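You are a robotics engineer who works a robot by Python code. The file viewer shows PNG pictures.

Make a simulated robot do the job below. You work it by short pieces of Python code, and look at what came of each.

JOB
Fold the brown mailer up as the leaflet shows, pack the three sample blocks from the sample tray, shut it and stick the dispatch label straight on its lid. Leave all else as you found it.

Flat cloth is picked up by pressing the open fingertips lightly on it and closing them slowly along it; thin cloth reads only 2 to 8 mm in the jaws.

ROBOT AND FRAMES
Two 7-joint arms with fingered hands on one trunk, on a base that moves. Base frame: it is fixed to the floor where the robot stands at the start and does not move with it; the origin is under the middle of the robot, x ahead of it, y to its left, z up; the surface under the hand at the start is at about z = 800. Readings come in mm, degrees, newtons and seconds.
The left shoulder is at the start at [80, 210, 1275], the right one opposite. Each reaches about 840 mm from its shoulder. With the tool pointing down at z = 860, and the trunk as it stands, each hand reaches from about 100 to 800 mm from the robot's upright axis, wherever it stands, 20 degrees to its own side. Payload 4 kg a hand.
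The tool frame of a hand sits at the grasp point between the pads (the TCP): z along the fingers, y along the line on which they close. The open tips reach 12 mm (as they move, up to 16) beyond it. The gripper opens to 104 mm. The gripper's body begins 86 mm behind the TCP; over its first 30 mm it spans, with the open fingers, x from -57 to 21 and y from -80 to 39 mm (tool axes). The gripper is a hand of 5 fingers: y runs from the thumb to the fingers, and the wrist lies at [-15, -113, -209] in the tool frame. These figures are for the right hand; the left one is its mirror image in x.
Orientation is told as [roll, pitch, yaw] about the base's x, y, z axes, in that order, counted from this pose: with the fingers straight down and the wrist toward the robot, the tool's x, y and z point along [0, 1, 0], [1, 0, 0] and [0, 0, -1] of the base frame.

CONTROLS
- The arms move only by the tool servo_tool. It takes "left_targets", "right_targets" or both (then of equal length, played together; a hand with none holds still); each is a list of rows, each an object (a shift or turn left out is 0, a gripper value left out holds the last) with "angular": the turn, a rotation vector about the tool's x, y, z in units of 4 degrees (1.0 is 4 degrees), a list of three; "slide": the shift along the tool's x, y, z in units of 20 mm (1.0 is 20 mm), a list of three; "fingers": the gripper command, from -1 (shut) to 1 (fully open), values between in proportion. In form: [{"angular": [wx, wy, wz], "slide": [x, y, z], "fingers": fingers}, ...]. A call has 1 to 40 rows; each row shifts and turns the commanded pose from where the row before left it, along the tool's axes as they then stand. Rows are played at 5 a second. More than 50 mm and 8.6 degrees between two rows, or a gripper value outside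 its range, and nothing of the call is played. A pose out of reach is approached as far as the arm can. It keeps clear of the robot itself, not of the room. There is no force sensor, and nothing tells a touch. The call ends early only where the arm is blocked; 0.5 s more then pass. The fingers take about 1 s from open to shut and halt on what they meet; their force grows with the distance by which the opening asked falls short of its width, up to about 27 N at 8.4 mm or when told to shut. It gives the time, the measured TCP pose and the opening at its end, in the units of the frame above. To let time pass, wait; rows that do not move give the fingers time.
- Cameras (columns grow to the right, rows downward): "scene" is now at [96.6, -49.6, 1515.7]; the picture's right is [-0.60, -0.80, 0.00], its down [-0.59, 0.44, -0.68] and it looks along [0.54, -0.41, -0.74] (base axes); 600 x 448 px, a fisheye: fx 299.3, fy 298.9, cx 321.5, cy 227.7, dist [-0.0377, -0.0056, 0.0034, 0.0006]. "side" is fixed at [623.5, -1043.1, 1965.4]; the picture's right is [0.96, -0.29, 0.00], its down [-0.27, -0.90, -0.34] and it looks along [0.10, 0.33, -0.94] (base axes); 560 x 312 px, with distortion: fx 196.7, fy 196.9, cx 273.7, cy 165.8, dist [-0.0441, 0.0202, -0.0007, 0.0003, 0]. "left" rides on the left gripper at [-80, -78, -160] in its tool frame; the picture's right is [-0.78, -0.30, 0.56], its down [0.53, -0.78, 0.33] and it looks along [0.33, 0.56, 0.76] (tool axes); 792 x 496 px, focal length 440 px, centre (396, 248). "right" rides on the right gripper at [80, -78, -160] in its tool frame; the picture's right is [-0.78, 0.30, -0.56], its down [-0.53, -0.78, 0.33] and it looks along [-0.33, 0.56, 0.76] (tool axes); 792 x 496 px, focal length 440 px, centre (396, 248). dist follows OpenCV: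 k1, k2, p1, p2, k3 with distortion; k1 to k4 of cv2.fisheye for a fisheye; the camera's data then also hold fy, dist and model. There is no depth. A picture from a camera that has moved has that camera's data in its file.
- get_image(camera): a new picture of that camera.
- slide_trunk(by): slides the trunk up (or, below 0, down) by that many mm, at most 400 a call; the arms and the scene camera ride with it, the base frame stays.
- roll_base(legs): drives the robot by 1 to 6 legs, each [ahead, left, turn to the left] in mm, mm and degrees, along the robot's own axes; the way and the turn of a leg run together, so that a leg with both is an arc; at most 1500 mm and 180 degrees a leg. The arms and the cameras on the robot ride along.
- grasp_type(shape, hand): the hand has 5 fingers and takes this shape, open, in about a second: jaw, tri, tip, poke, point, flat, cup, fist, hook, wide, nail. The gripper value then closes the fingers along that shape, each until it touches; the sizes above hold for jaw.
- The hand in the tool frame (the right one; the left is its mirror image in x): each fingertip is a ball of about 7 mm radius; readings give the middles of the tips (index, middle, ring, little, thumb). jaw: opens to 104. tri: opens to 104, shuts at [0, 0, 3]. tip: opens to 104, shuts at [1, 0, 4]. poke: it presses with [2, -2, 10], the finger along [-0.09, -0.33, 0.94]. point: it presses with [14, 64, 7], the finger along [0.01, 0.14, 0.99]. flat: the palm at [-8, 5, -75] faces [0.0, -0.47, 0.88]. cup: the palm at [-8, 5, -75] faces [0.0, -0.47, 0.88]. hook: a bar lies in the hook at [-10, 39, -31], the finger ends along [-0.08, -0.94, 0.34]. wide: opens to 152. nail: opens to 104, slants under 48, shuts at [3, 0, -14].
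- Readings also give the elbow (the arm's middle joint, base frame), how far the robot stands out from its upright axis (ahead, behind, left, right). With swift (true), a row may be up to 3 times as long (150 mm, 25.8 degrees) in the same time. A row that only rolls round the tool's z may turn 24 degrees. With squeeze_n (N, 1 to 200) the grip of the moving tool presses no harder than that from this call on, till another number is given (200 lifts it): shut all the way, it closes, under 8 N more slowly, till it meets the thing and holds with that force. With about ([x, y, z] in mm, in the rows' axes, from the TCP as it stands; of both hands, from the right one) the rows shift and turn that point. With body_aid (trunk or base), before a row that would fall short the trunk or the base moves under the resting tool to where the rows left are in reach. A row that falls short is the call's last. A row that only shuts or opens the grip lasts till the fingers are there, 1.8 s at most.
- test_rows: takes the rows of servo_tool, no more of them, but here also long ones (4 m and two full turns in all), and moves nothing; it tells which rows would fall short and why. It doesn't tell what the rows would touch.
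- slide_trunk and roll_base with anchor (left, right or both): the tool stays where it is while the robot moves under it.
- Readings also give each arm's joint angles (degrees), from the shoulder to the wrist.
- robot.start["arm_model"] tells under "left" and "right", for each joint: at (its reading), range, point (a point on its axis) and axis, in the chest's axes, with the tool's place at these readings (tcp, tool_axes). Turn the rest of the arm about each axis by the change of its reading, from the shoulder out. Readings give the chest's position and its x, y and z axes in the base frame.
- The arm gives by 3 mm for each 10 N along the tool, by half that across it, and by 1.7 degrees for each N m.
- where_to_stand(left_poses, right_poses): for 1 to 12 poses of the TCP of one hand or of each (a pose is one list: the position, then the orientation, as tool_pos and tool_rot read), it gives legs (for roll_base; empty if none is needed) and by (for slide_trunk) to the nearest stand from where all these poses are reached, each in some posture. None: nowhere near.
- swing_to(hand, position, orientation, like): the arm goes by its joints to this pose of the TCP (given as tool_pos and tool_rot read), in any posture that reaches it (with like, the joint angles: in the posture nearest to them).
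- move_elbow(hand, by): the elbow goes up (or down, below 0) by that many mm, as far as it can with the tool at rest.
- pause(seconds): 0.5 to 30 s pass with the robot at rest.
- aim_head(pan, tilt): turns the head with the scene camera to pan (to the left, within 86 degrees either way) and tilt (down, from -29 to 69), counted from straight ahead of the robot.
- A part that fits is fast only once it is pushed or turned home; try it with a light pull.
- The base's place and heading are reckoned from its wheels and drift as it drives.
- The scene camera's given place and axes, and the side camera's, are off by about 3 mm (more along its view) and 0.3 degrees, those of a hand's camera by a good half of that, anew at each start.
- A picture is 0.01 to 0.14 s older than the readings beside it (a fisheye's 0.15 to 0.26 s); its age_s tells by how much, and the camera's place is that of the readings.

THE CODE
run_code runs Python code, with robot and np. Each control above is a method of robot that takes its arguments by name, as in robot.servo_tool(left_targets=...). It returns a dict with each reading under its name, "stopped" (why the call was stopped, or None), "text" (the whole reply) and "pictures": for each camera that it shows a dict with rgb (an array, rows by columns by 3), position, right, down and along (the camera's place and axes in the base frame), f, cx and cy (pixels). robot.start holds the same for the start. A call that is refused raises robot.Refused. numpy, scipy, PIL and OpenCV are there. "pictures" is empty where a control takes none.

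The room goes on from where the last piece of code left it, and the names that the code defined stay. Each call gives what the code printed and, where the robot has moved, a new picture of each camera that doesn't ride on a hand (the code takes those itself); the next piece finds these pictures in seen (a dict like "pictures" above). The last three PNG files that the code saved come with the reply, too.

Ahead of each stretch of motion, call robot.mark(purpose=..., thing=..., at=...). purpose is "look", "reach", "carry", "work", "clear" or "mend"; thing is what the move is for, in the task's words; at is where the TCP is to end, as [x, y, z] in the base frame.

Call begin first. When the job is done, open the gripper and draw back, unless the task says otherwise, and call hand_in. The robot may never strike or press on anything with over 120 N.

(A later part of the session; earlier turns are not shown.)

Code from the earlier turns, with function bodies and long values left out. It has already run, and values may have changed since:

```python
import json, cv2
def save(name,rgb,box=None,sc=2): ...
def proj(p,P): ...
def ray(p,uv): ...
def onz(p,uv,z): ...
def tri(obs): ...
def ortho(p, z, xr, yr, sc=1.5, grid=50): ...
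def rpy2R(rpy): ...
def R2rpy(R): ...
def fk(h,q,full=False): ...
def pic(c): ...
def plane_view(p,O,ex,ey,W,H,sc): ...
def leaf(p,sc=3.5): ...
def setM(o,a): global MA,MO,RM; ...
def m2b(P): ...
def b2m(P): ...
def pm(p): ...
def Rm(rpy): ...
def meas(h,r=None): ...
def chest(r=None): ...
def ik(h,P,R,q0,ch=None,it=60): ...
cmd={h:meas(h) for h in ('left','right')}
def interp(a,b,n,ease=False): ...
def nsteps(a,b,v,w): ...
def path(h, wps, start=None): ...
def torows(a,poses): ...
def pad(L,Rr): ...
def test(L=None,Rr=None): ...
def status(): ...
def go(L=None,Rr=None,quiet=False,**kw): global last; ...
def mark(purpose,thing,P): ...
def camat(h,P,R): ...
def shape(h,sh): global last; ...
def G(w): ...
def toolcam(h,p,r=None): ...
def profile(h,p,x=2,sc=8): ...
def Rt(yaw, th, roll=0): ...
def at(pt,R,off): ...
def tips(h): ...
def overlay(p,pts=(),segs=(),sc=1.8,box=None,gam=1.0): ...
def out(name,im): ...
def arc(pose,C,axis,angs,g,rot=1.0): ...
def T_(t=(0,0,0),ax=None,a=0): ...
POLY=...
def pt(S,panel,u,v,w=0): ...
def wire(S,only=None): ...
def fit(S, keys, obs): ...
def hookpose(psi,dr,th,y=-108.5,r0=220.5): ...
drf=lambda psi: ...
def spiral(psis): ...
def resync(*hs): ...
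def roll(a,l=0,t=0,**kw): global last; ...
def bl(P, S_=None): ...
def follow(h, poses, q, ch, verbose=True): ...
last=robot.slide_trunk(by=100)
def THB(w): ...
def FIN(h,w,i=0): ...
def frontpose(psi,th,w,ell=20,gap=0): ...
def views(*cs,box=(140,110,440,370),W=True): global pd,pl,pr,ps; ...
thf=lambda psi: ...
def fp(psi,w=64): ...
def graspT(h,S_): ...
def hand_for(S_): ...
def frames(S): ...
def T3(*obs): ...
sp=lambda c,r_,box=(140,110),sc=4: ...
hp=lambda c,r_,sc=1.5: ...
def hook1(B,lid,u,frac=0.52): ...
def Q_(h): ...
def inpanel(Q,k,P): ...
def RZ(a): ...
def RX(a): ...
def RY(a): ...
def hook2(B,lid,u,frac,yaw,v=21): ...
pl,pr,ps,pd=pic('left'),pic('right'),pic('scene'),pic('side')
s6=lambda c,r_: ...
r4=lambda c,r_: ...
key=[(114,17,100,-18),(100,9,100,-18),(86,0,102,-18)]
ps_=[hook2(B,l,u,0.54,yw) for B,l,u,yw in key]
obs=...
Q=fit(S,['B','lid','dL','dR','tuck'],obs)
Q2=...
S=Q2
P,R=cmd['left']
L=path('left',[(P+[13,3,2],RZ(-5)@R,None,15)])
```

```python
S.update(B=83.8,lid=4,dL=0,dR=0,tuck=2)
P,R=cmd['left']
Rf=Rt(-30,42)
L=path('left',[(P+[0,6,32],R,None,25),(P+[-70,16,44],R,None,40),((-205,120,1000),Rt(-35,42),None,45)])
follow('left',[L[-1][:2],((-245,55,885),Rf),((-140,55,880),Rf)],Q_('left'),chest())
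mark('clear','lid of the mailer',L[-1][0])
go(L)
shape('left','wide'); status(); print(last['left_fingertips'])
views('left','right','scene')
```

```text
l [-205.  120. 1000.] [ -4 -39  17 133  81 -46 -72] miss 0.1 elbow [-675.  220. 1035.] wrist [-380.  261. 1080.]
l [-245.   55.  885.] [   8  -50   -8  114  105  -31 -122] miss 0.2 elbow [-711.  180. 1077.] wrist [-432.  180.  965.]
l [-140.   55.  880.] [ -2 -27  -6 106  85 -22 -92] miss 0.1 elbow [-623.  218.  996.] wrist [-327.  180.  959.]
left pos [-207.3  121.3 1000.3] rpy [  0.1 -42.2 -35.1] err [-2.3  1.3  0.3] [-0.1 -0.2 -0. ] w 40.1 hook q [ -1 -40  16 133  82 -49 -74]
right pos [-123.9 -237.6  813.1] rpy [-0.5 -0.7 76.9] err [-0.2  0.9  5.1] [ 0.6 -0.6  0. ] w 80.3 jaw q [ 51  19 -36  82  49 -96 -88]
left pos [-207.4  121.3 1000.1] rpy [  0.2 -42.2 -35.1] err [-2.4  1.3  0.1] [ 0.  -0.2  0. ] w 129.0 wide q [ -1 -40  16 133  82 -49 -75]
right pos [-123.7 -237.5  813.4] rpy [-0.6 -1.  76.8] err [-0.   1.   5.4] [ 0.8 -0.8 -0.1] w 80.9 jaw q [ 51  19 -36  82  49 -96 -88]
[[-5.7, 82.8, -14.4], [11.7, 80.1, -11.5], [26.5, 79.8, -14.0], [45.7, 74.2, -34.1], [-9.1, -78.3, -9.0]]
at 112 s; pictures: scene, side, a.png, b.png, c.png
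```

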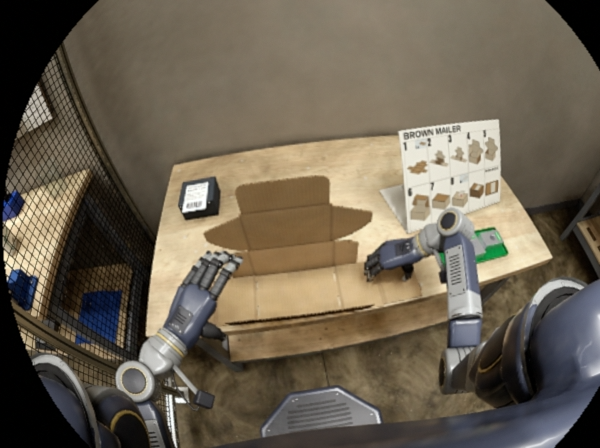

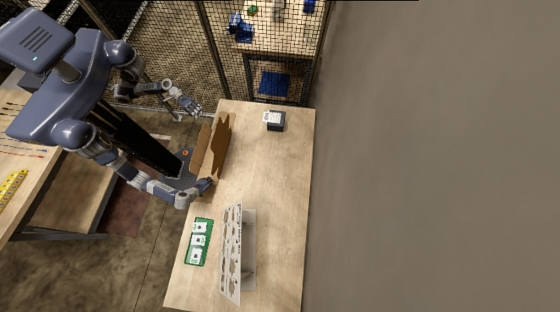

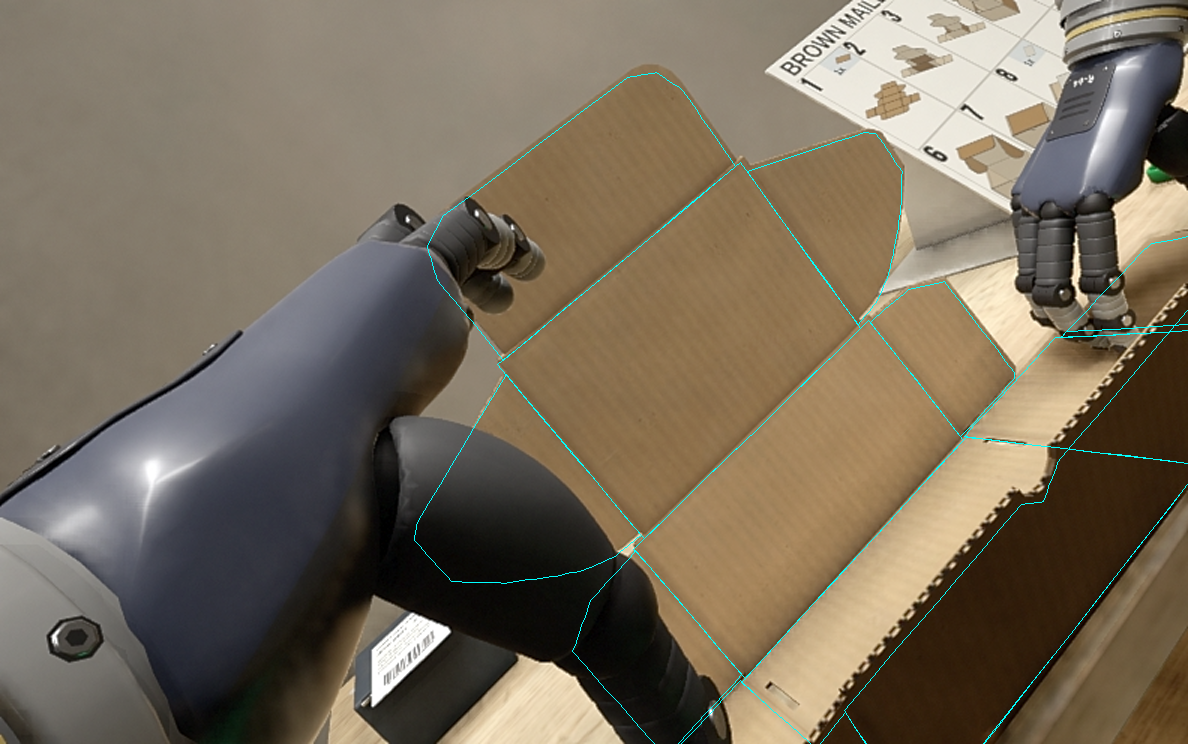

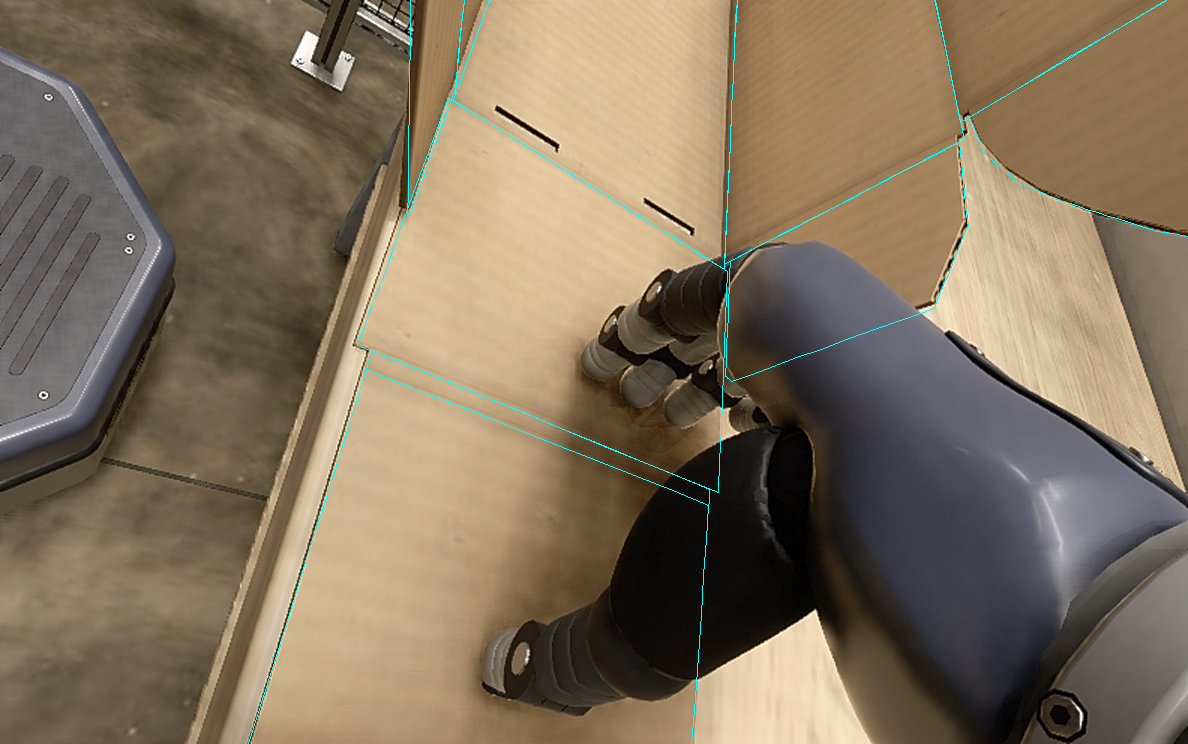

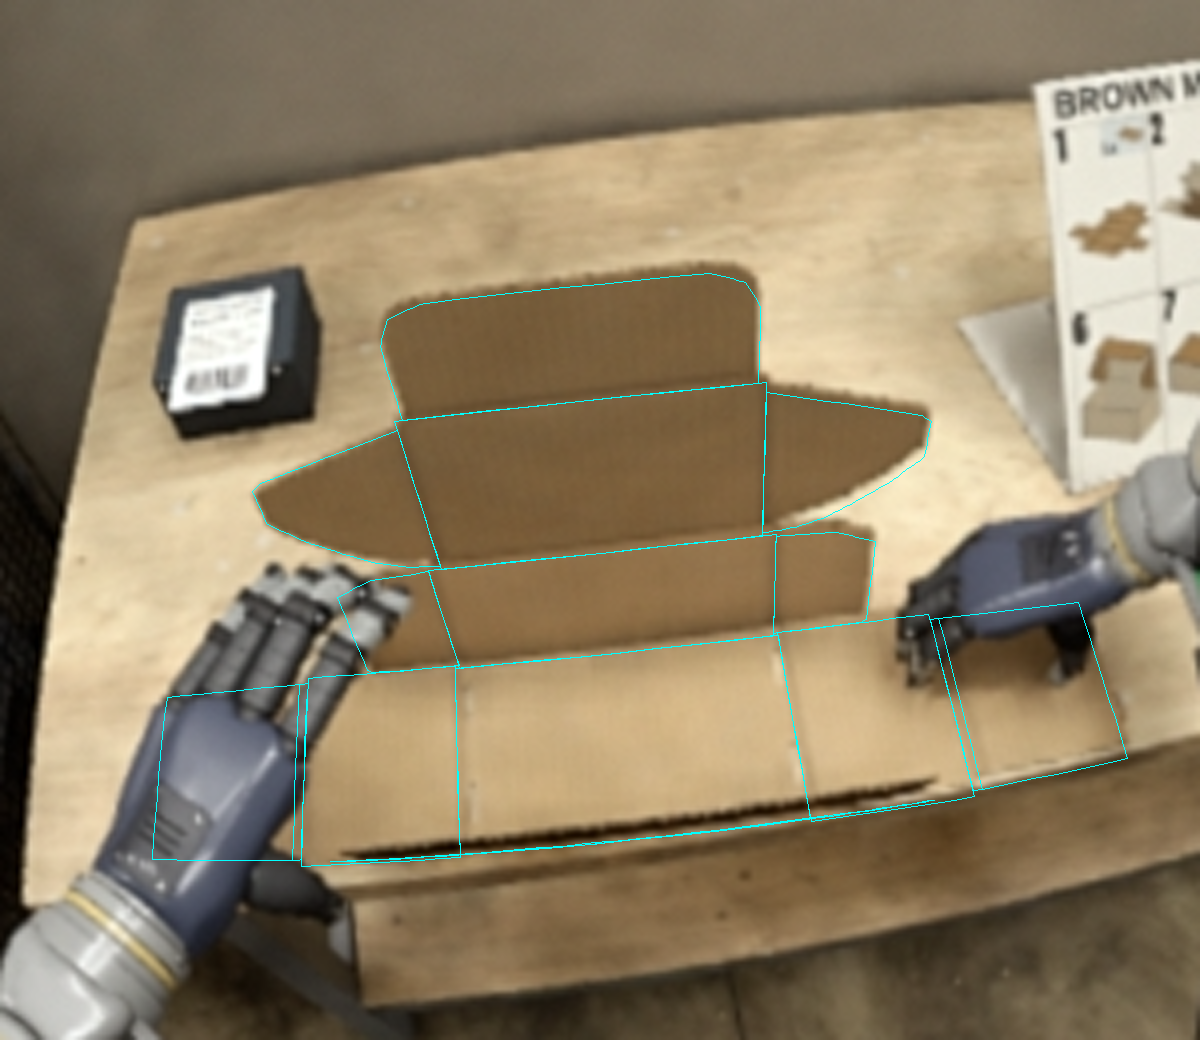

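```python
S.update(F=72.5)
CT={'left':np.array([[-6,7,4],[11,7,4],[27,8,0],[42,10,-12],[0,-8,3.]])}; CT['right']=CT['left']*[-1,1,1]
def touch(Q,panel,u,v,R,T,side=-1,gap=0):
    # TCP at (u,v) of the panel, moved along its normal till the nearest tip ball just touches the given face
    F_=frames(Q)[panel]; n=F_[:3,2]; P=(F_@[u,v,0,1])[:3]
    d=(T@R.T)@n*side
    return P+n*side*(8+gap-d.min())
Rf=Rt(-30,42)
def fw(F,gap=0,u=-80): 
    Q=dict(S); Q['F']=F; return touch(Q,'F',u,50,Rf,CT['left'],gap=gap)
for F in (72.5,90,110,127): print(F,fw(F).round(1))
p0=fw(72.5,22)
L=path('left',[((-252,85,950),Rf,-1,22,5),(p0,Rf,-1,25)])
L2=path('left',[(fw(F),Rf,-1,22) for F in (74,90,105,118,125)],start=L[-1])
test(L+L2)
mark('work','front wall of the mailer',L2[-1][0])
go(L+L2); print(last['left_fingertips'])
S.update(F=125)
views('left','right','scene')
```

```text
72.5 [-235.6   53.3  868. ]
90 [-209.2   52.4  881. ]
110 [-176.3   51.2  884. ]
127 [-149.2   50.3  876.4]
every row is in reach
left fingertips at the last pose, as now bent (base frame): [[421.0, -422.0, 944.0], [435.0, -412.0, 944.0], [448.0, -401.0, 946.0], [451.0, -376.0, 956.0], [353.0, -320.0, 831.0]]
left pos [-155.2   52.1  879.3] rpy [  0.2 -42.2 -30.4] err [-2.9  1.8  1.5] [ 0.  -0.2 -0.3] w 18.8 wide q [ 11 -31 -12 107  86 -29 -99]
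right pos [-123.5 -237.6  813.2] rpy [-0.5 -0.6 76.7] err [0.2 0.9 5.2] [ 0.5 -0.6 -0.2] w 80.6 jaw q [ 51  19 -36  82  49 -96 -88]
[[-6.2, 4.4, 3.5], [10.4, 3.6, 3.0], [28.1, 45.7, -0.3], [42.0, 43.2, -12.6], [0.5, -29.8, 3.1]]
at 117 s; pictures: scene, side, a.png, b.png, c.png
```

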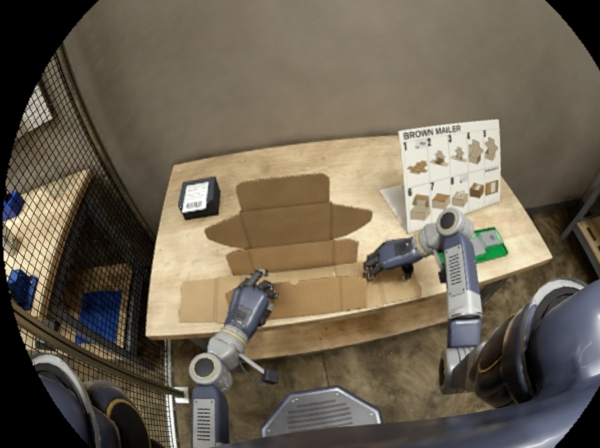

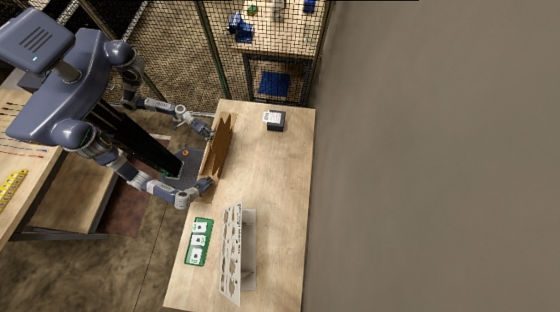

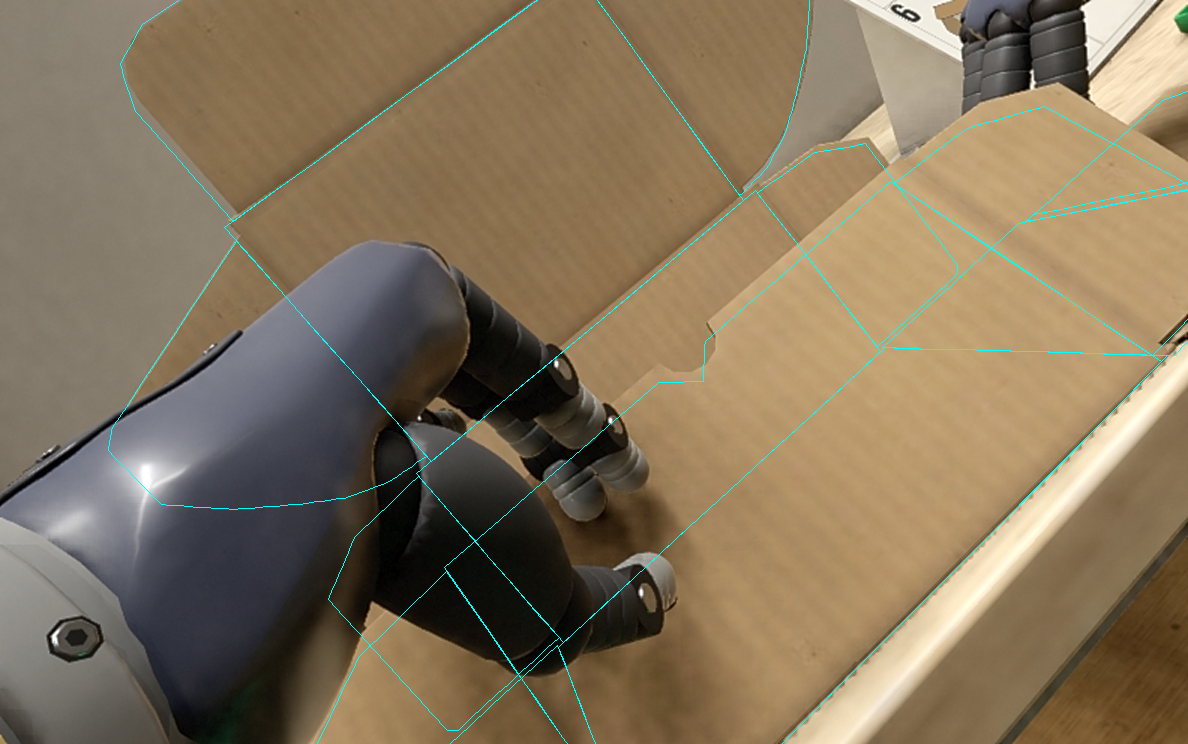

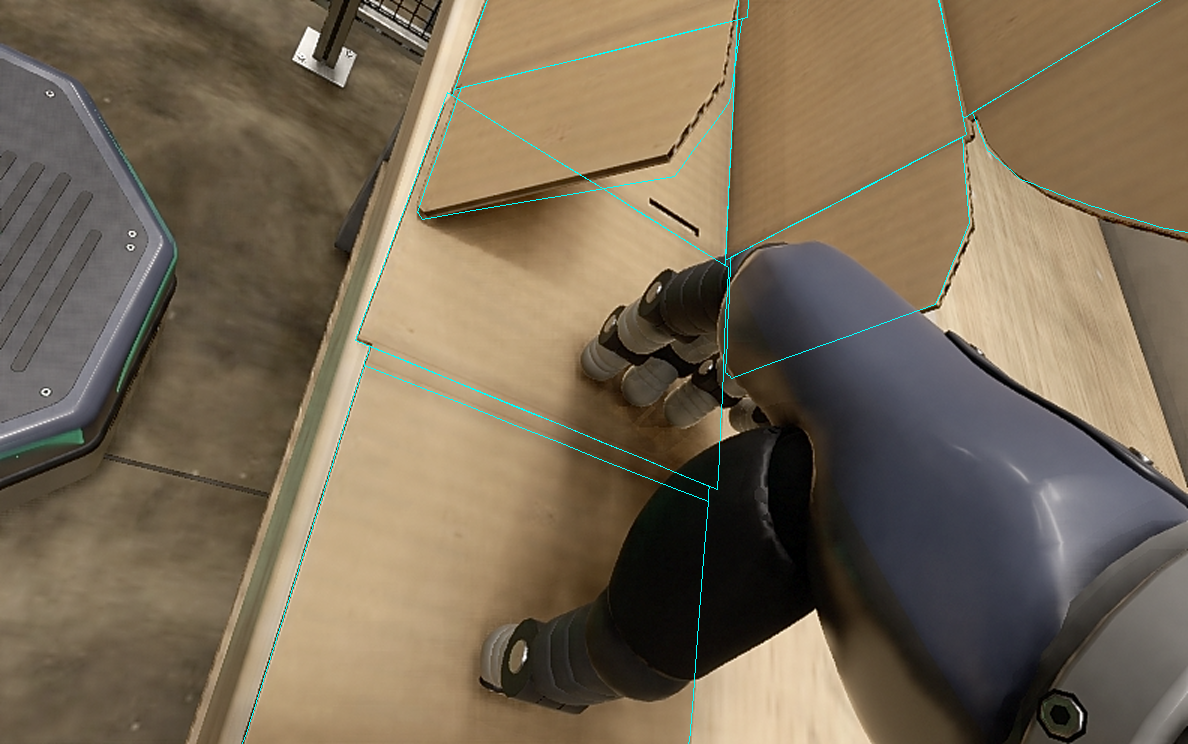

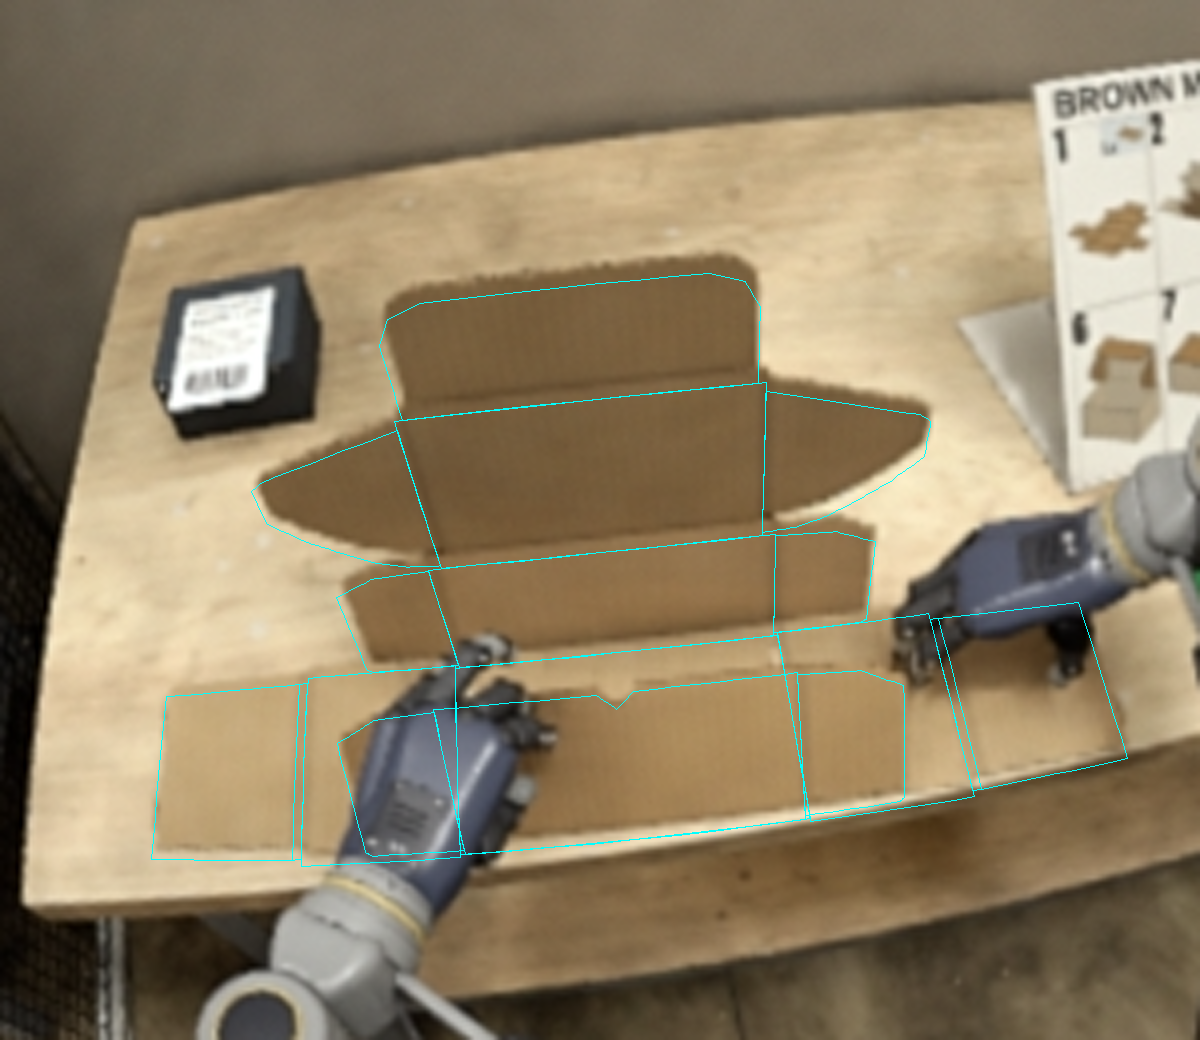

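```python
obs=[(pr,'eFR',(-85,-62.5),hp(670,156)),(pr,'eFR',(-6,-62.5),hp(423,214)),(pr,'eBR',(85,-62.5),hp(938,308)),(pr,'sR',(-68.3,-104),hp(358,339)),
 (pl,'F',(-102.5,-11),hp(709,322)),(pl,'F',(-102.5,11),hp(657,365)),(pl,'eFR',(-85,-62.5),hp(1058,84)),(pl,'eFR',(-98.5,-37),hp(981,103)),(pl,'eFR',(-3,0),hp(1160,343)),(pl,'eBR',(85,-62.5),hp(869,138)),(pl,'lid',(130.5,96.7),hp(232,222)),
 (ps,'sL',(68.3,104),sp(305,672+5)),(ps,'rL',(-61,101.5),sp(158,848+5))]
Q=fit(S,['F','B','x','a','y','eFR'],obs)
print(inpanel(Q,'F',tips('left')).round(1))
```

```text
{'F': 119.0, 'B': 84.1, 'x': -116.1, 'a': -2.3, 'y': -2.9, 'eFR': -0.4} res [-4.1 -0.5 -2.   4.8 -1.1  1.5 -2.6  4.2 -0.8  1.9  1.6  1.   0.7  0.3
 -0.4  1.  -4.6  5.4 -0.3  1.7 -1.7  1.3  1.5 -0.7 -1.   0.4]
[[ -82.    45.3  -14.2]
 [ -85.3   60.4   -8. ]
 [-128.6   62.4    6.7]
 [-134.    79.4    0.9]
 [ -52.8   63.3  -20.2]]
at 117 s; pictures: none, as the robot has not moved
```

```python
S=Q; S['eFR']=0
P,R=cmd['left']
C=pt(S,'F',0,0); ax=frames(S)['base'][:3,1]
fwd=arc((P,R),C,ax,[4,8],-1,rot=0)
L=path('left',[(p[0],R,-1,12) for p in fwd])
mark('work','front wall of the mailer',L[-1][0])
go(L)
pr=pic('right'); pl=pic('left'); Q=dict(S); Q['F']=127
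out('a.png',overlay(pl,segs=wire(Q),sc=1.5,gam=0.8))
back=arc((P,R),C,ax,[-8,-22,-36],-1,rot=0)
L=path('left',[(p[0],R,-1,25) for p in back]+[(back[-1][0]+[-22,20,4],R,-1,25)])
mark('clear','front wall of the mailer',L[-1][0])
go(L); print(last['left_fingertips'])
S.update(F=87)
pl,pr,ps,pd=pic('left'),pic('right'),pic('scene'),pic('side')
out('b.png',overlay(pl,segs=wire(S),sc=1.5,gam=0.8)); out('c.png',overlay(pr,segs=wire(S),sc=1.5,gam=0.8))
```

```text
left pos [-144.2   52.2  871.8] rpy [  0.3 -42.2 -30.4] err [-2.4  2.2 -1.3] [ 0.1 -0.3 -0.2] w 0.2 wide q [ 11 -29 -13 105  85 -28 -98]
right pos [-123.6 -237.3  813.3] rpy [-0.6 -0.6 76.6] err [0.1 1.2 5.3] [ 0.4 -0.7 -0.3] w 82.1 jaw q [ 51  19 -36  82  49 -96 -87]
left pos [-228.7   74.8  884.4] rpy [  0.3 -42.3 -30.4] err [-4.   2.4  0.7] [ 0.  -0.4 -0.2] w 0.3 wide q [  11  -46   -5  113  100  -37 -115]
right pos [-123.7 -236.9  814.9] rpy [-0.6 -0.8 76.5] err [0.  1.7 6.9] [ 0.6 -0.8 -0.4] w 77.6 jaw q [ 51  19 -36  82  49 -96 -87]
[[-6.1, 4.6, 3.8], [9.3, 1.1, 3.2], [26.4, 33.3, -0.4], [43.2, 40.2, -12.5], [0.5, 0.1, 1.3]]
at 119 s; pictures: scene, side, a.png, b.png, c.png
```

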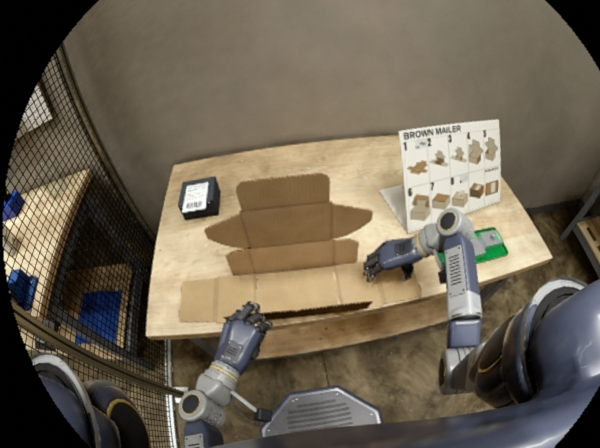

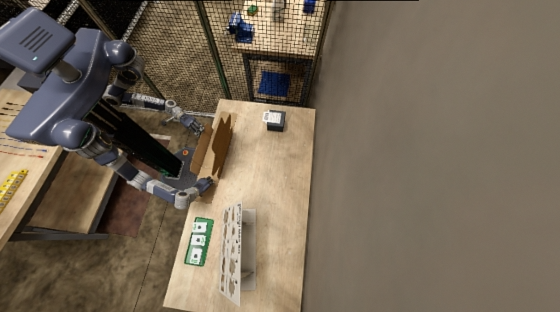

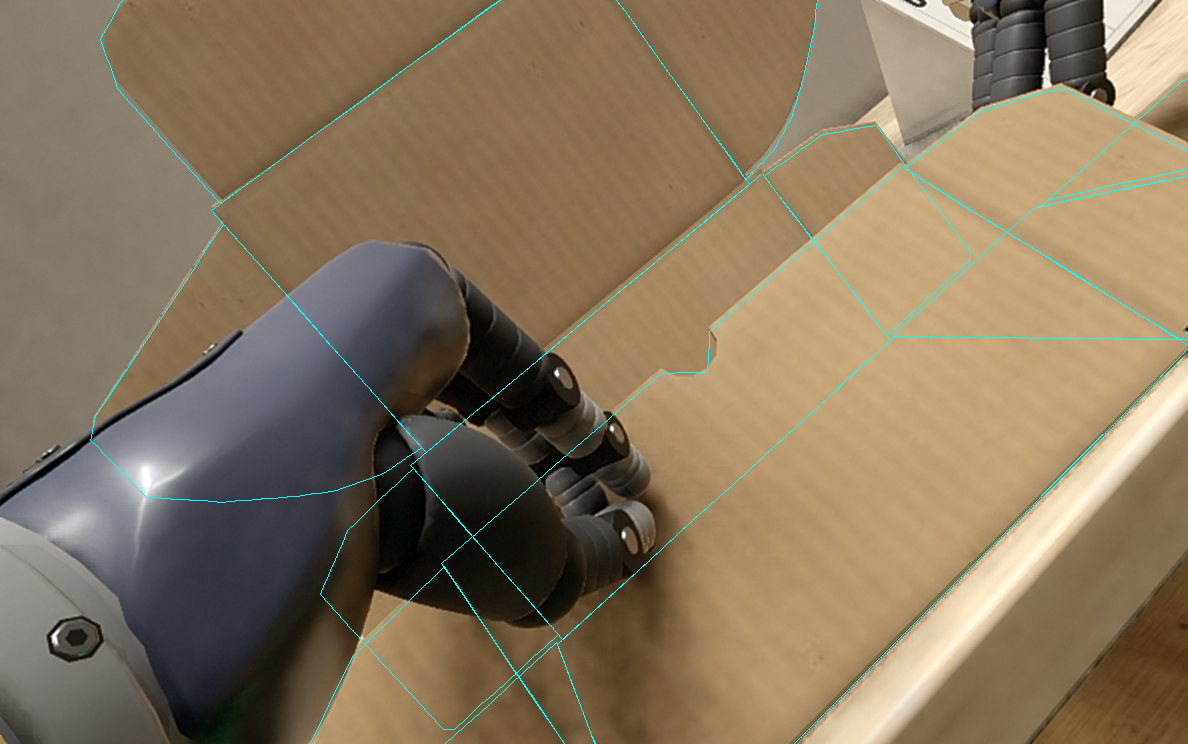

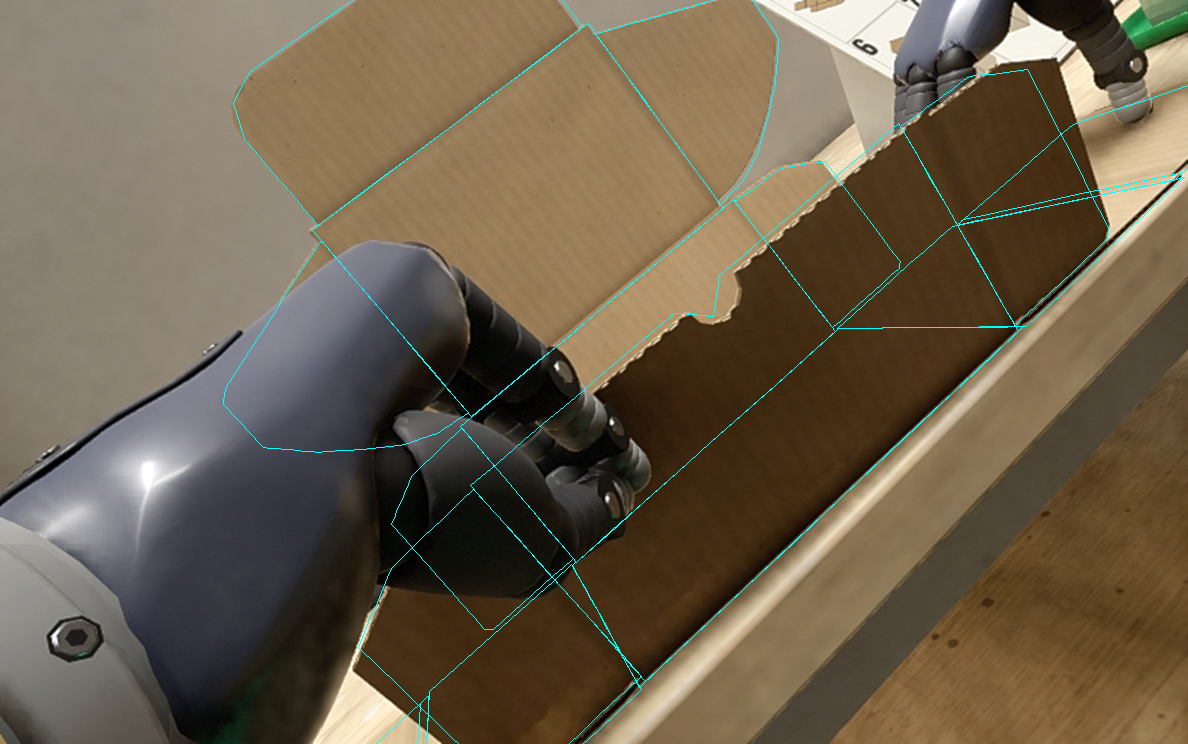

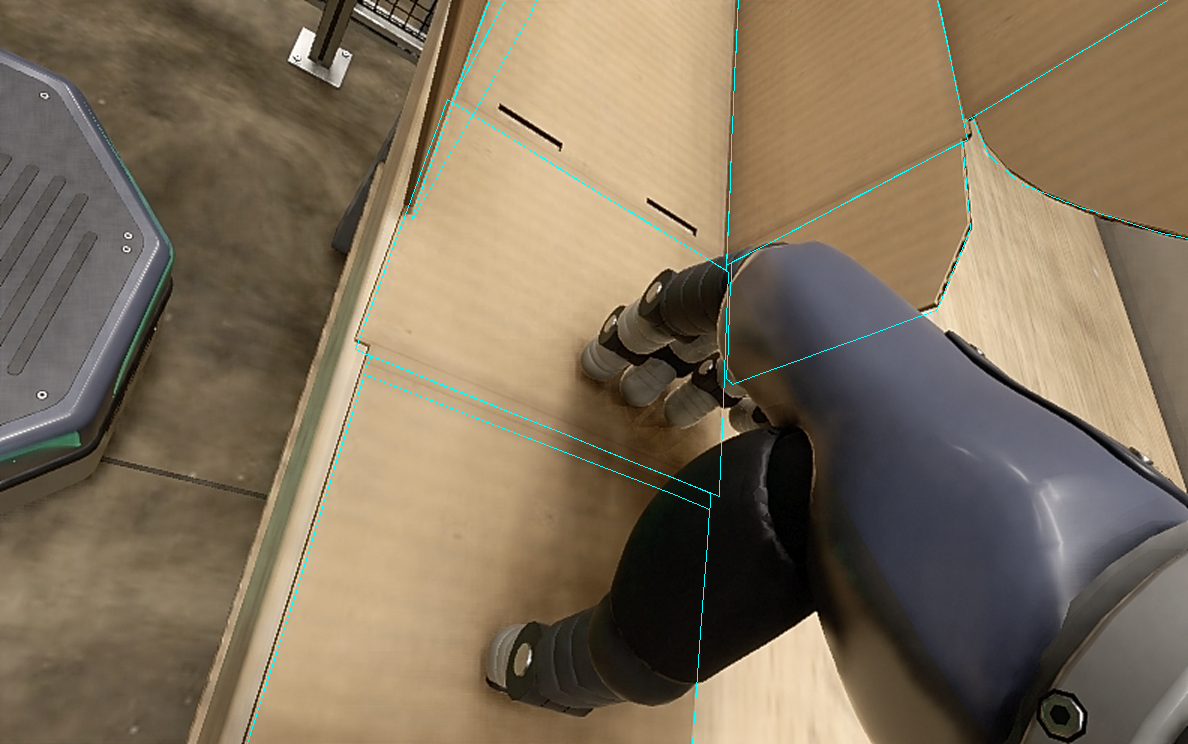

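```python
obs=[(pr,'eFR',(-6,-62.5),hp(408,205)),(pr,'eBR',(85,-62.5),hp(936,307)),(pr,'sR',(-68.3,-104),hp(357,340)),
 (pl,'F',(-102.5,-11),hp(734,273)),(pl,'F',(-102.5,11),hp(688,317)),(pl,'eFR',(-85,-62.5),hp(1057,61)),(pl,'eFR',(-6,-62.5),hp(1109,228)),(pl,'eFR',(-3,0),hp(1015,325)),(pl,'eBR',(85,-62.5),hp(826,160)),(pl,'lid',(130.5,96.7),hp(314,232)),(pl,'eFL',(-85,62.5),hp(353,669)),
 (ps,'sL',(68.3,104),sp(305,672+5)),(ps,'rL',(-61,101.5),sp(158,848+5))]
Q=fit(S,['F','B','x','a','y','eFR','eFL'],obs)
print(inpanel(Q,'F',tips('left')).round(1))
```

```text
{'F': 79.1, 'B': 83.6, 'x': -116.0, 'a': -2.6, 'y': -1.6, 'eFR': -0.5, 'eFL': 0.2} res [-1.2  4.5 -0.3  0.4 -2.5  1.7  0.6  3.7 -0.3  1.1 -0.9  0.5  1.7  1.7
 -0.8  1.8 -1.9  1.1 -1.7 -0.1 -0.5 -0.   1.3 -1.  -1.4 -0.2]
[[ -91.1   62.9  -30.4]
 [ -88.4   78.   -26.4]
 [-107.3   83.2    4.6]
 [-119.7   99.4   12.1]
 [ -90.2   71.1  -32. ]]
at 119 s; pictures: none, as the robot has not moved
```

```python
S=Q; S.update(F=86,eFR=0,eFL=0)
def hand_spheres(h,w,tp=None):
    # right-hand tool frame, mirrored for the left; w = opening
    m=1 if h=='right' else -1
    if tp is None:
        yf=w/2+7; zf=3.5 if w<=104 else 3.5-(w-104)/43*17
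        tp=np.array([[6,yf,zf],[-11,yf,zf],[-28,yf+1,zf-3.5],[-43,yf-1,zf-19],[0 if w<=104 else (w-104)/43*9,-(w/2+8) if w<=104 else -60-(w-104)/43*18.3,2.5 if w<=104 else 2.5-(w-104)/43*11.5]])
    else: tp=np.array(tp,float)*[m,1,1]
    o=[];nm=[]
    def chain(ps,rs,n_):
        for (a,b,ra,rb) in zip(ps,ps[1:],rs,rs[1:]):
            for t in np.linspace(0,1,4): o.append(np.r_[np.array(a)*(1-t)+np.array(b)*t,ra*(1-t)+rb*t]); nm.append(n_)
    for i,(mc,n_) in enumerate(zip([(10,25,-78),(-10,27,-80),(-29,25,-82),(-46,22,-90)],['index','middle','ring','little'])):
        mc=np.array(mc,float); d=tp[i]-mc; l=np.linalg.norm(d); d/=l; pp=np.array([0,d[2],-d[1]])
        chain([mc,mc+d*l*.52+pp*21,mc+d*l*.8+pp*12,tp[i]],[11,10,8.5,7],n_)
    t=tp[4]; chain([t,t+[0,-1,-25],np.array([2,min(t[1]*0.85-6,-18),-55]),(3,-28,-100)],[7,9,13,19],'thumb')
    for x in (3,-18,-39):
        chain([(x,18,-92),(x*.8-3,-20,-122)],[19,22],'palm')
    chain([(-15,-38,-135),(-15,-75,-172),(-15,-113,-209)],[34,38,46],'wrist')
    chain([(10,-80,-170),(80,-78,-160)],[7,7],'stalk'); o.append(np.array([80,-78,-165,24.])); nm.append('camera')
    o=np.array(o); o[:,0]*=m
    return o,nm
def pdist(poly,X):
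    poly=np.array(poly,np.float32).reshape(-1,1,2)
    d2=np.array([max(0,-cv2.pointPolygonTest(poly,(float(a),float(b)),True)) for a,b in X[:,:2]])
    return np.hypot(d2,X[:,2])
def clear(Q,h,P,R,w,thr=8,skip=(),tp=None,table=True):
    sp_,nm=hand_spheres(h,w,tp); X=P+sp_[:,:3]@R.T; fr=frames(Q); res={}
    for k,pl_ in POLY.items():
        if k in skip: continue
        Ti=np.linalg.inv(fr[k]); d=pdist(pl_,X@Ti[:3,:3].T+Ti[:3,3])-sp_[:,3]-1; i=d.argmin()
        if d[i]<thr: res[k]=(nm[i],round(float(d[i])))
    if table:
        ex=-192-0.0157*X[:,1]; dx=np.maximum(ex-X[:,0],0); dz=np.maximum(np.maximum(X[:,2]-800,765-X[:,2]),0); d=np.hypot(dx,dz)-sp_[:,3]; i=d.argmin()
        if d[i]<thr: res['table']=(nm[i],round(float(d[i])))
    return res
def Wd(g,full=104): return (g+1)/2*full
def check(Q,h,rows,full=104,**kw):
    for i,(P,R,g) in enumerate(rows):
        c=clear(Q,h,P,R,Wd(g,full),**kw)
        if c: print(h[0],i,P.round().astype(int),round(Wd(g,full)),c)
def Rear(h,phi,a=0):
    sg=1 if h=='left' else -1; c,s=np.cos(np.radians(phi)),np.sin(np.radians(phi))
    z=np.array([0,-sg*c,-s]); y=np.array([1.,0,0]); return RZ(a)@np.c_[np.cross(y,z),y,z]
print(POLY.keys())
RL,RRt=Rear('left',28,S['a']),Rear('right',28,S['a'])
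print(R2rpy(RL),R2rpy(RRt))
P,R=cmd['left']
L=path('left',[(P+[-6,10,26],R,0.2,14,2),((-200,190,935),Rt(-55,45,-25),1,40),(bl([4,222,68]),RL,1,40),(bl([4,190,50]),RL,1,30),(bl([4,138,47]),RL,1,25)])
check(S,'left',L,full=147); print(len(L))
follow('left',[l[:2] for l in L[3::4]]+[(bl([-30,82,47]),RL)],Q_('left'),chest())
P,R=cmd['right']
Rr=path('right',[(P+[0,-5,35],R,None,25),(bl([4,-245,75]),RRt,1,40),(bl([4,-190,50]),RRt,1,30),(bl([4,-138,47]),RRt,1,25)])
check(S,'right',Rr[2:],full=147); print(len(Rr))
follow('right',[l[:2] for l in Rr[1::3]]+[(bl([-30,-82,47]),RRt)],Q_('right'),chest())
test(L,Rr)
```

```text
dict_keys(['base', 'B', 'F', 'lid', 'tuck', 'eBL', 'eFL', 'dL', 'sL', 'tL', 'rL', 'eBR', 'eFR', 'dR', 'sR', 'tR', 'rR'])
[-62.           0.          -2.64586413] [62.          0.         -2.64586413]
l 0 [-227   76  892] 29 {'F': ('ring', 5)}
l 20 [-104  171  850] 147 {'eFL': ('thumb', 2)}
l 21 [-105  153  849] 147 {'eBL': ('index', 2), 'eFL': ('thumb', -5)}
l 22 [-106  136  848] 147 {'eBL': ('index', -3), 'eFL': ('thumb', -7)}
23
l [-226.  100.  914.] [  1 -42   9 118  94 -46 -95] miss 0.0 elbow [-686.  203. 1044.] wrist [-393.  251.  992.]
l [-205.  172.  931.] [ -18   -3   58   94   86 -108  -75] miss 0.1 elbow [-501.  203.  956.] wrist [-271.  394.  989.]
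l [-167.  200.  913.] [  -5   12   56   81   70 -115  -61] miss 0.1 elbow [-423.  191.  959.] wrist [-232.  423.  966.]
l [-124.  213.  884.] [  -6   14   57   77   60 -103  -39] miss 0.0 elbow [-410.  189.  962.] wrist [-219.  420.  955.]
l [-103.  188.  851.] [-14  11  56  76  58 -90 -27] miss 0.0 elbow [-431.  185.  959.] wrist [-208.  385.  936.]
l [-142.   82.  848.] [-36 -13  41  89  78 -57 -16] miss 0.1 elbow [-544.  247.  965.] wrist [-247.  279.  933.]
r 16 [-120 -174  850] 147 {'eFR': ('thumb', 2)}
r 17 [-119 -157  849] 147 {'eBR': ('index', 2), 'eFR': ('thumb', -5)}
r 18 [-118 -140  848] 147 {'eBR': ('index', -3), 'eFR': ('thumb', -7)}
21
r [-124. -244.  843.] [  51   22  -35   84   50 -100  -84] miss 0.0 elbow [-416. -289.  971.] wrist [-135. -357. 1052.]
r [-124. -244.  851.] [  51   22  -29   79   58 -100  -70] miss 0.0 elbow [-415. -289.  971.] wrist [-141. -397. 1033.]
r [-124. -245.  858.] [ 53  20 -24  76  63 -98 -56] miss 0.0 elbow [-422. -281.  968.] wrist [-162. -425. 1009.]
r [-123. -246.  866.] [ 55  16 -19  76  67 -96 -42] miss 0.0 elbow [-437. -264.  962.] wrist [-194. -440.  985.]
r [-123. -246.  873.] [ 57   9 -15  79  69 -91 -26] miss 0.0 elbow [-456. -237.  957.] wrist [-232. -437.  966.]
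r [-122. -210.  859.] [ 55   2 -16  82  69 -84 -22] miss 0.0 elbow [-477. -206.  955.] wrist [-244. -396.  944.]
r [-119. -157.  849.] [ 52  -3 -19  85  68 -76 -21] miss 0.0 elbow [-496. -185.  957.] wrist [-241. -343.  934.]
r [-150.  -82.  848.] [ 49 -16 -23  93  64 -69 -22] miss 0.0 elbow [-540. -139.  972.] wrist [-272. -268.  933.]
every row is in reach
left fingertips at the last pose, as now bent (base frame): [[475.0, -325.0, 852.0], [476.0, -316.0, 838.0], [502.0, -318.0, 825.0], [525.0, -309.0, 816.0], [474.0, -318.0, 847.0]]
right fingertips at the last pose, as now bent (base frame): [[394.0, -580.0, 851.0], [391.0, -587.0, 836.0], [386.0, -597.0, 824.0], [377.0, -616.0, 817.0], [309.0, -541.0, 845.0]]
at 120 s; pictures: scene, side
```

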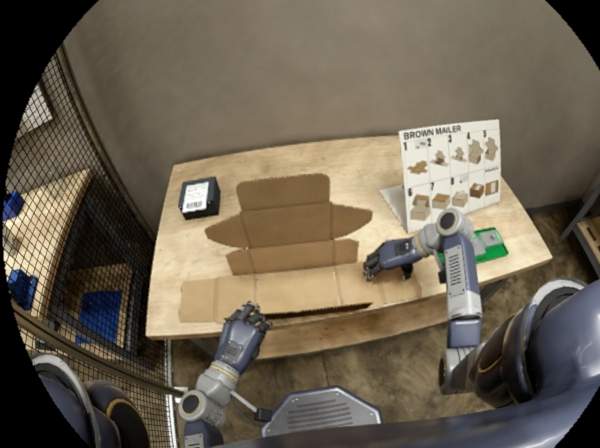

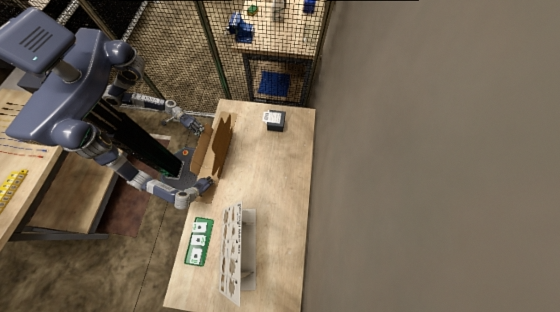

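```python
IW={'left':np.array([-5.7,82.8,-14.4]),'right':np.array([5.7,82.8,-14.4])}
def earpose(h,x,y,z,psi,phi=40,Q=None):
    Q=Q or S; sg=1 if h=='left' else -1
    R=Rear(h,phi,Q['a']-sg*psi); return at(bl([x,sg*y,z],Q),R,IW[h]),R
P,R=cmd['left']
pL,RL=earpose('left',88,208,60,12); pR,RRt=earpose('right',88,208,60,12)
L=path('left',[(P+[-4,8,26],R,0.2,14,2),((-195,185,930),Rt(-55,38,-22),1,40),(pL,RL,1,40)])
P,R=cmd['right']
Rr=path('right',[(P,R,None,25,3),(P+[0,-3,30],R,None,20),(pR+[0,-10,15],RRt,1,40),(pR,RRt,1,20)])
check(S,'left',L,full=147); check(S,'right',Rr[4:]); print(len(L),len(Rr),pL.round(),pR.round())
inL=path('left',[(*earpose('left',88,145,55,12),1,25),(*earpose('left',45,145,55,12),1,25)],start=L[-1]); inR=path('right',[(*earpose('right',88,145,55,12),1,25),(*earpose('right',45,145,55,12),1,25)],start=Rr[-1])
check(S,'left',inL[:3],full=147)
n=max(len(L),len(Rr))
test(L+[L[-1]]*(n-len(L))+inL,Rr+[Rr[-1]]*(n-len(Rr))+inR)
```

```text
l 0 [-227   76  897] 44 {'F': ('ring', 8)}
15 17 [-100.  216.  847.] [-121. -220.  847.]
l 1 [-102  174  844] 147 {'eBL': ('index', 4)}
l 2 [-103  153  842] 147 {'eBL': ('index', -1), 'eFL': ('thumb', -3)}
every row is in reach
left fingertips at the last pose, as now bent (base frame): [[444.0, -291.0, 845.0], [449.0, -280.0, 833.0], [476.0, -285.0, 822.0], [501.0, -280.0, 818.0], [445.0, -283.0, 841.0]]
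right fingertips at the last pose, as now bent (base frame): [[352.0, -566.0, 844.0], [349.0, -577.0, 831.0], [346.0, -590.0, 821.0], [341.0, -611.0, 819.0], [260.0, -547.0, 839.0]]
at 120 s; pictures: scene, side
```

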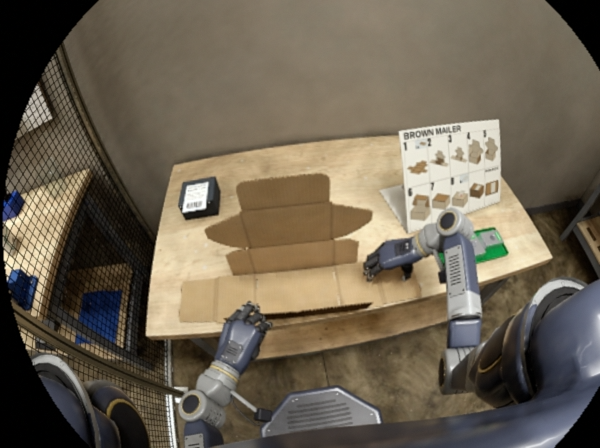

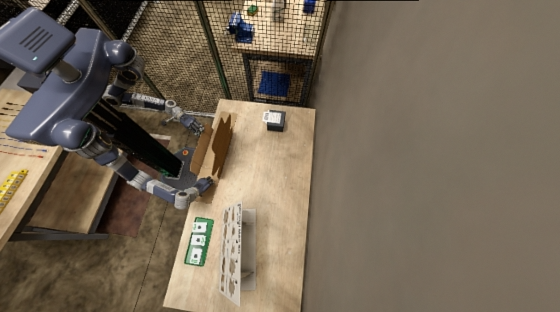

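```python
P,R=cmd['left']
pL,RL=earpose('left',94,204,60,17); pR,RRt=earpose('right',94,204,60,17)
L=path('left',[(P+[-4,8,26],R,0.2,14,2),((-195,185,930),Rt(-55,38,-22),1,40),(pL,RL,1,40)])
P,R=cmd['right']
Rr=path('right',[(P,R,None,25,3),(P+[0,-3,30],R,None,20),(pR+[0,-10,15],RRt,1,40),(pR,RRt,1,20)])
check(S,'left',L,full=147); check(S,'right',Rr[4:]); test(L,Rr)
mark('reach','corner flaps of the mailer',pL)
go(L,Rr)
shape('right','wide'); status(); print(last['left_fingertips'],last['right_fingertips'])
views('left','right','scene')
```

```text
l 0 [-227   76  897] 44 {'F': ('ring', 8)}
every row is in reach
left fingertips at the last pose, as now bent (base frame): [[518.0, -255.0, 850.0], [524.0, -245.0, 838.0], [550.0, -252.0, 827.0], [575.0, -249.0, 823.0], [520.0, -247.0, 847.0]]
right fingertips at the last pose, as now bent (base frame): [[367.0, -644.0, 849.0], [365.0, -654.0, 836.0], [363.0, -668.0, 826.0], [360.0, -689.0, 823.0], [273.0, -632.0, 844.0]]
left pos [-95.  221.3 847.8] rpy [-49.8  -0.2 -19.8] err [-1.9  2.6  0.4] [ 0.1 -0.3 -0.2] w 151.7 wide q [-104  -40   97   68  102  -68  -29]
right pos [-113.7 -220.8  846.1] rpy [49.9  0.  14.6] err [-0.1  2.3 -1.3] [-0.1 -0.   0.2] w 100.9 jaw q [ 50  14 -18  75  63 -92 -30]
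left pos [-95.2 220.8 848.2] rpy [-49.8  -0.2 -19.9] err [-2.1  2.   0.8] [ 0.1 -0.3 -0.3] w 151.7 wide q [-104  -40   97   68  102  -68  -29]
right pos [-113.6 -220.9  846.1] rpy [49.9  0.  14.6] err [-0.1  2.2 -1.3] [-0.1 -0.   0.2] w 151.9 wide q [ 50  14 -18  75  63 -92 -30]
[[-6.2, 81.8, -14.2], [10.7, 83.2, -12.7], [27.7, 84.4, -17.2], [45.6, 77.7, -37.6], [0.4, -82.7, -15.1]] [[6.5, 81.8, -14.2], [-10.2, 82.7, -11.4], [-27.9, 82.2, -15.8], [-45.1, 73.4, -34.2], [2.3, -82.4, -15.3]]
at 126 s; pictures: scene, side, a.png, b.png, c.png
```

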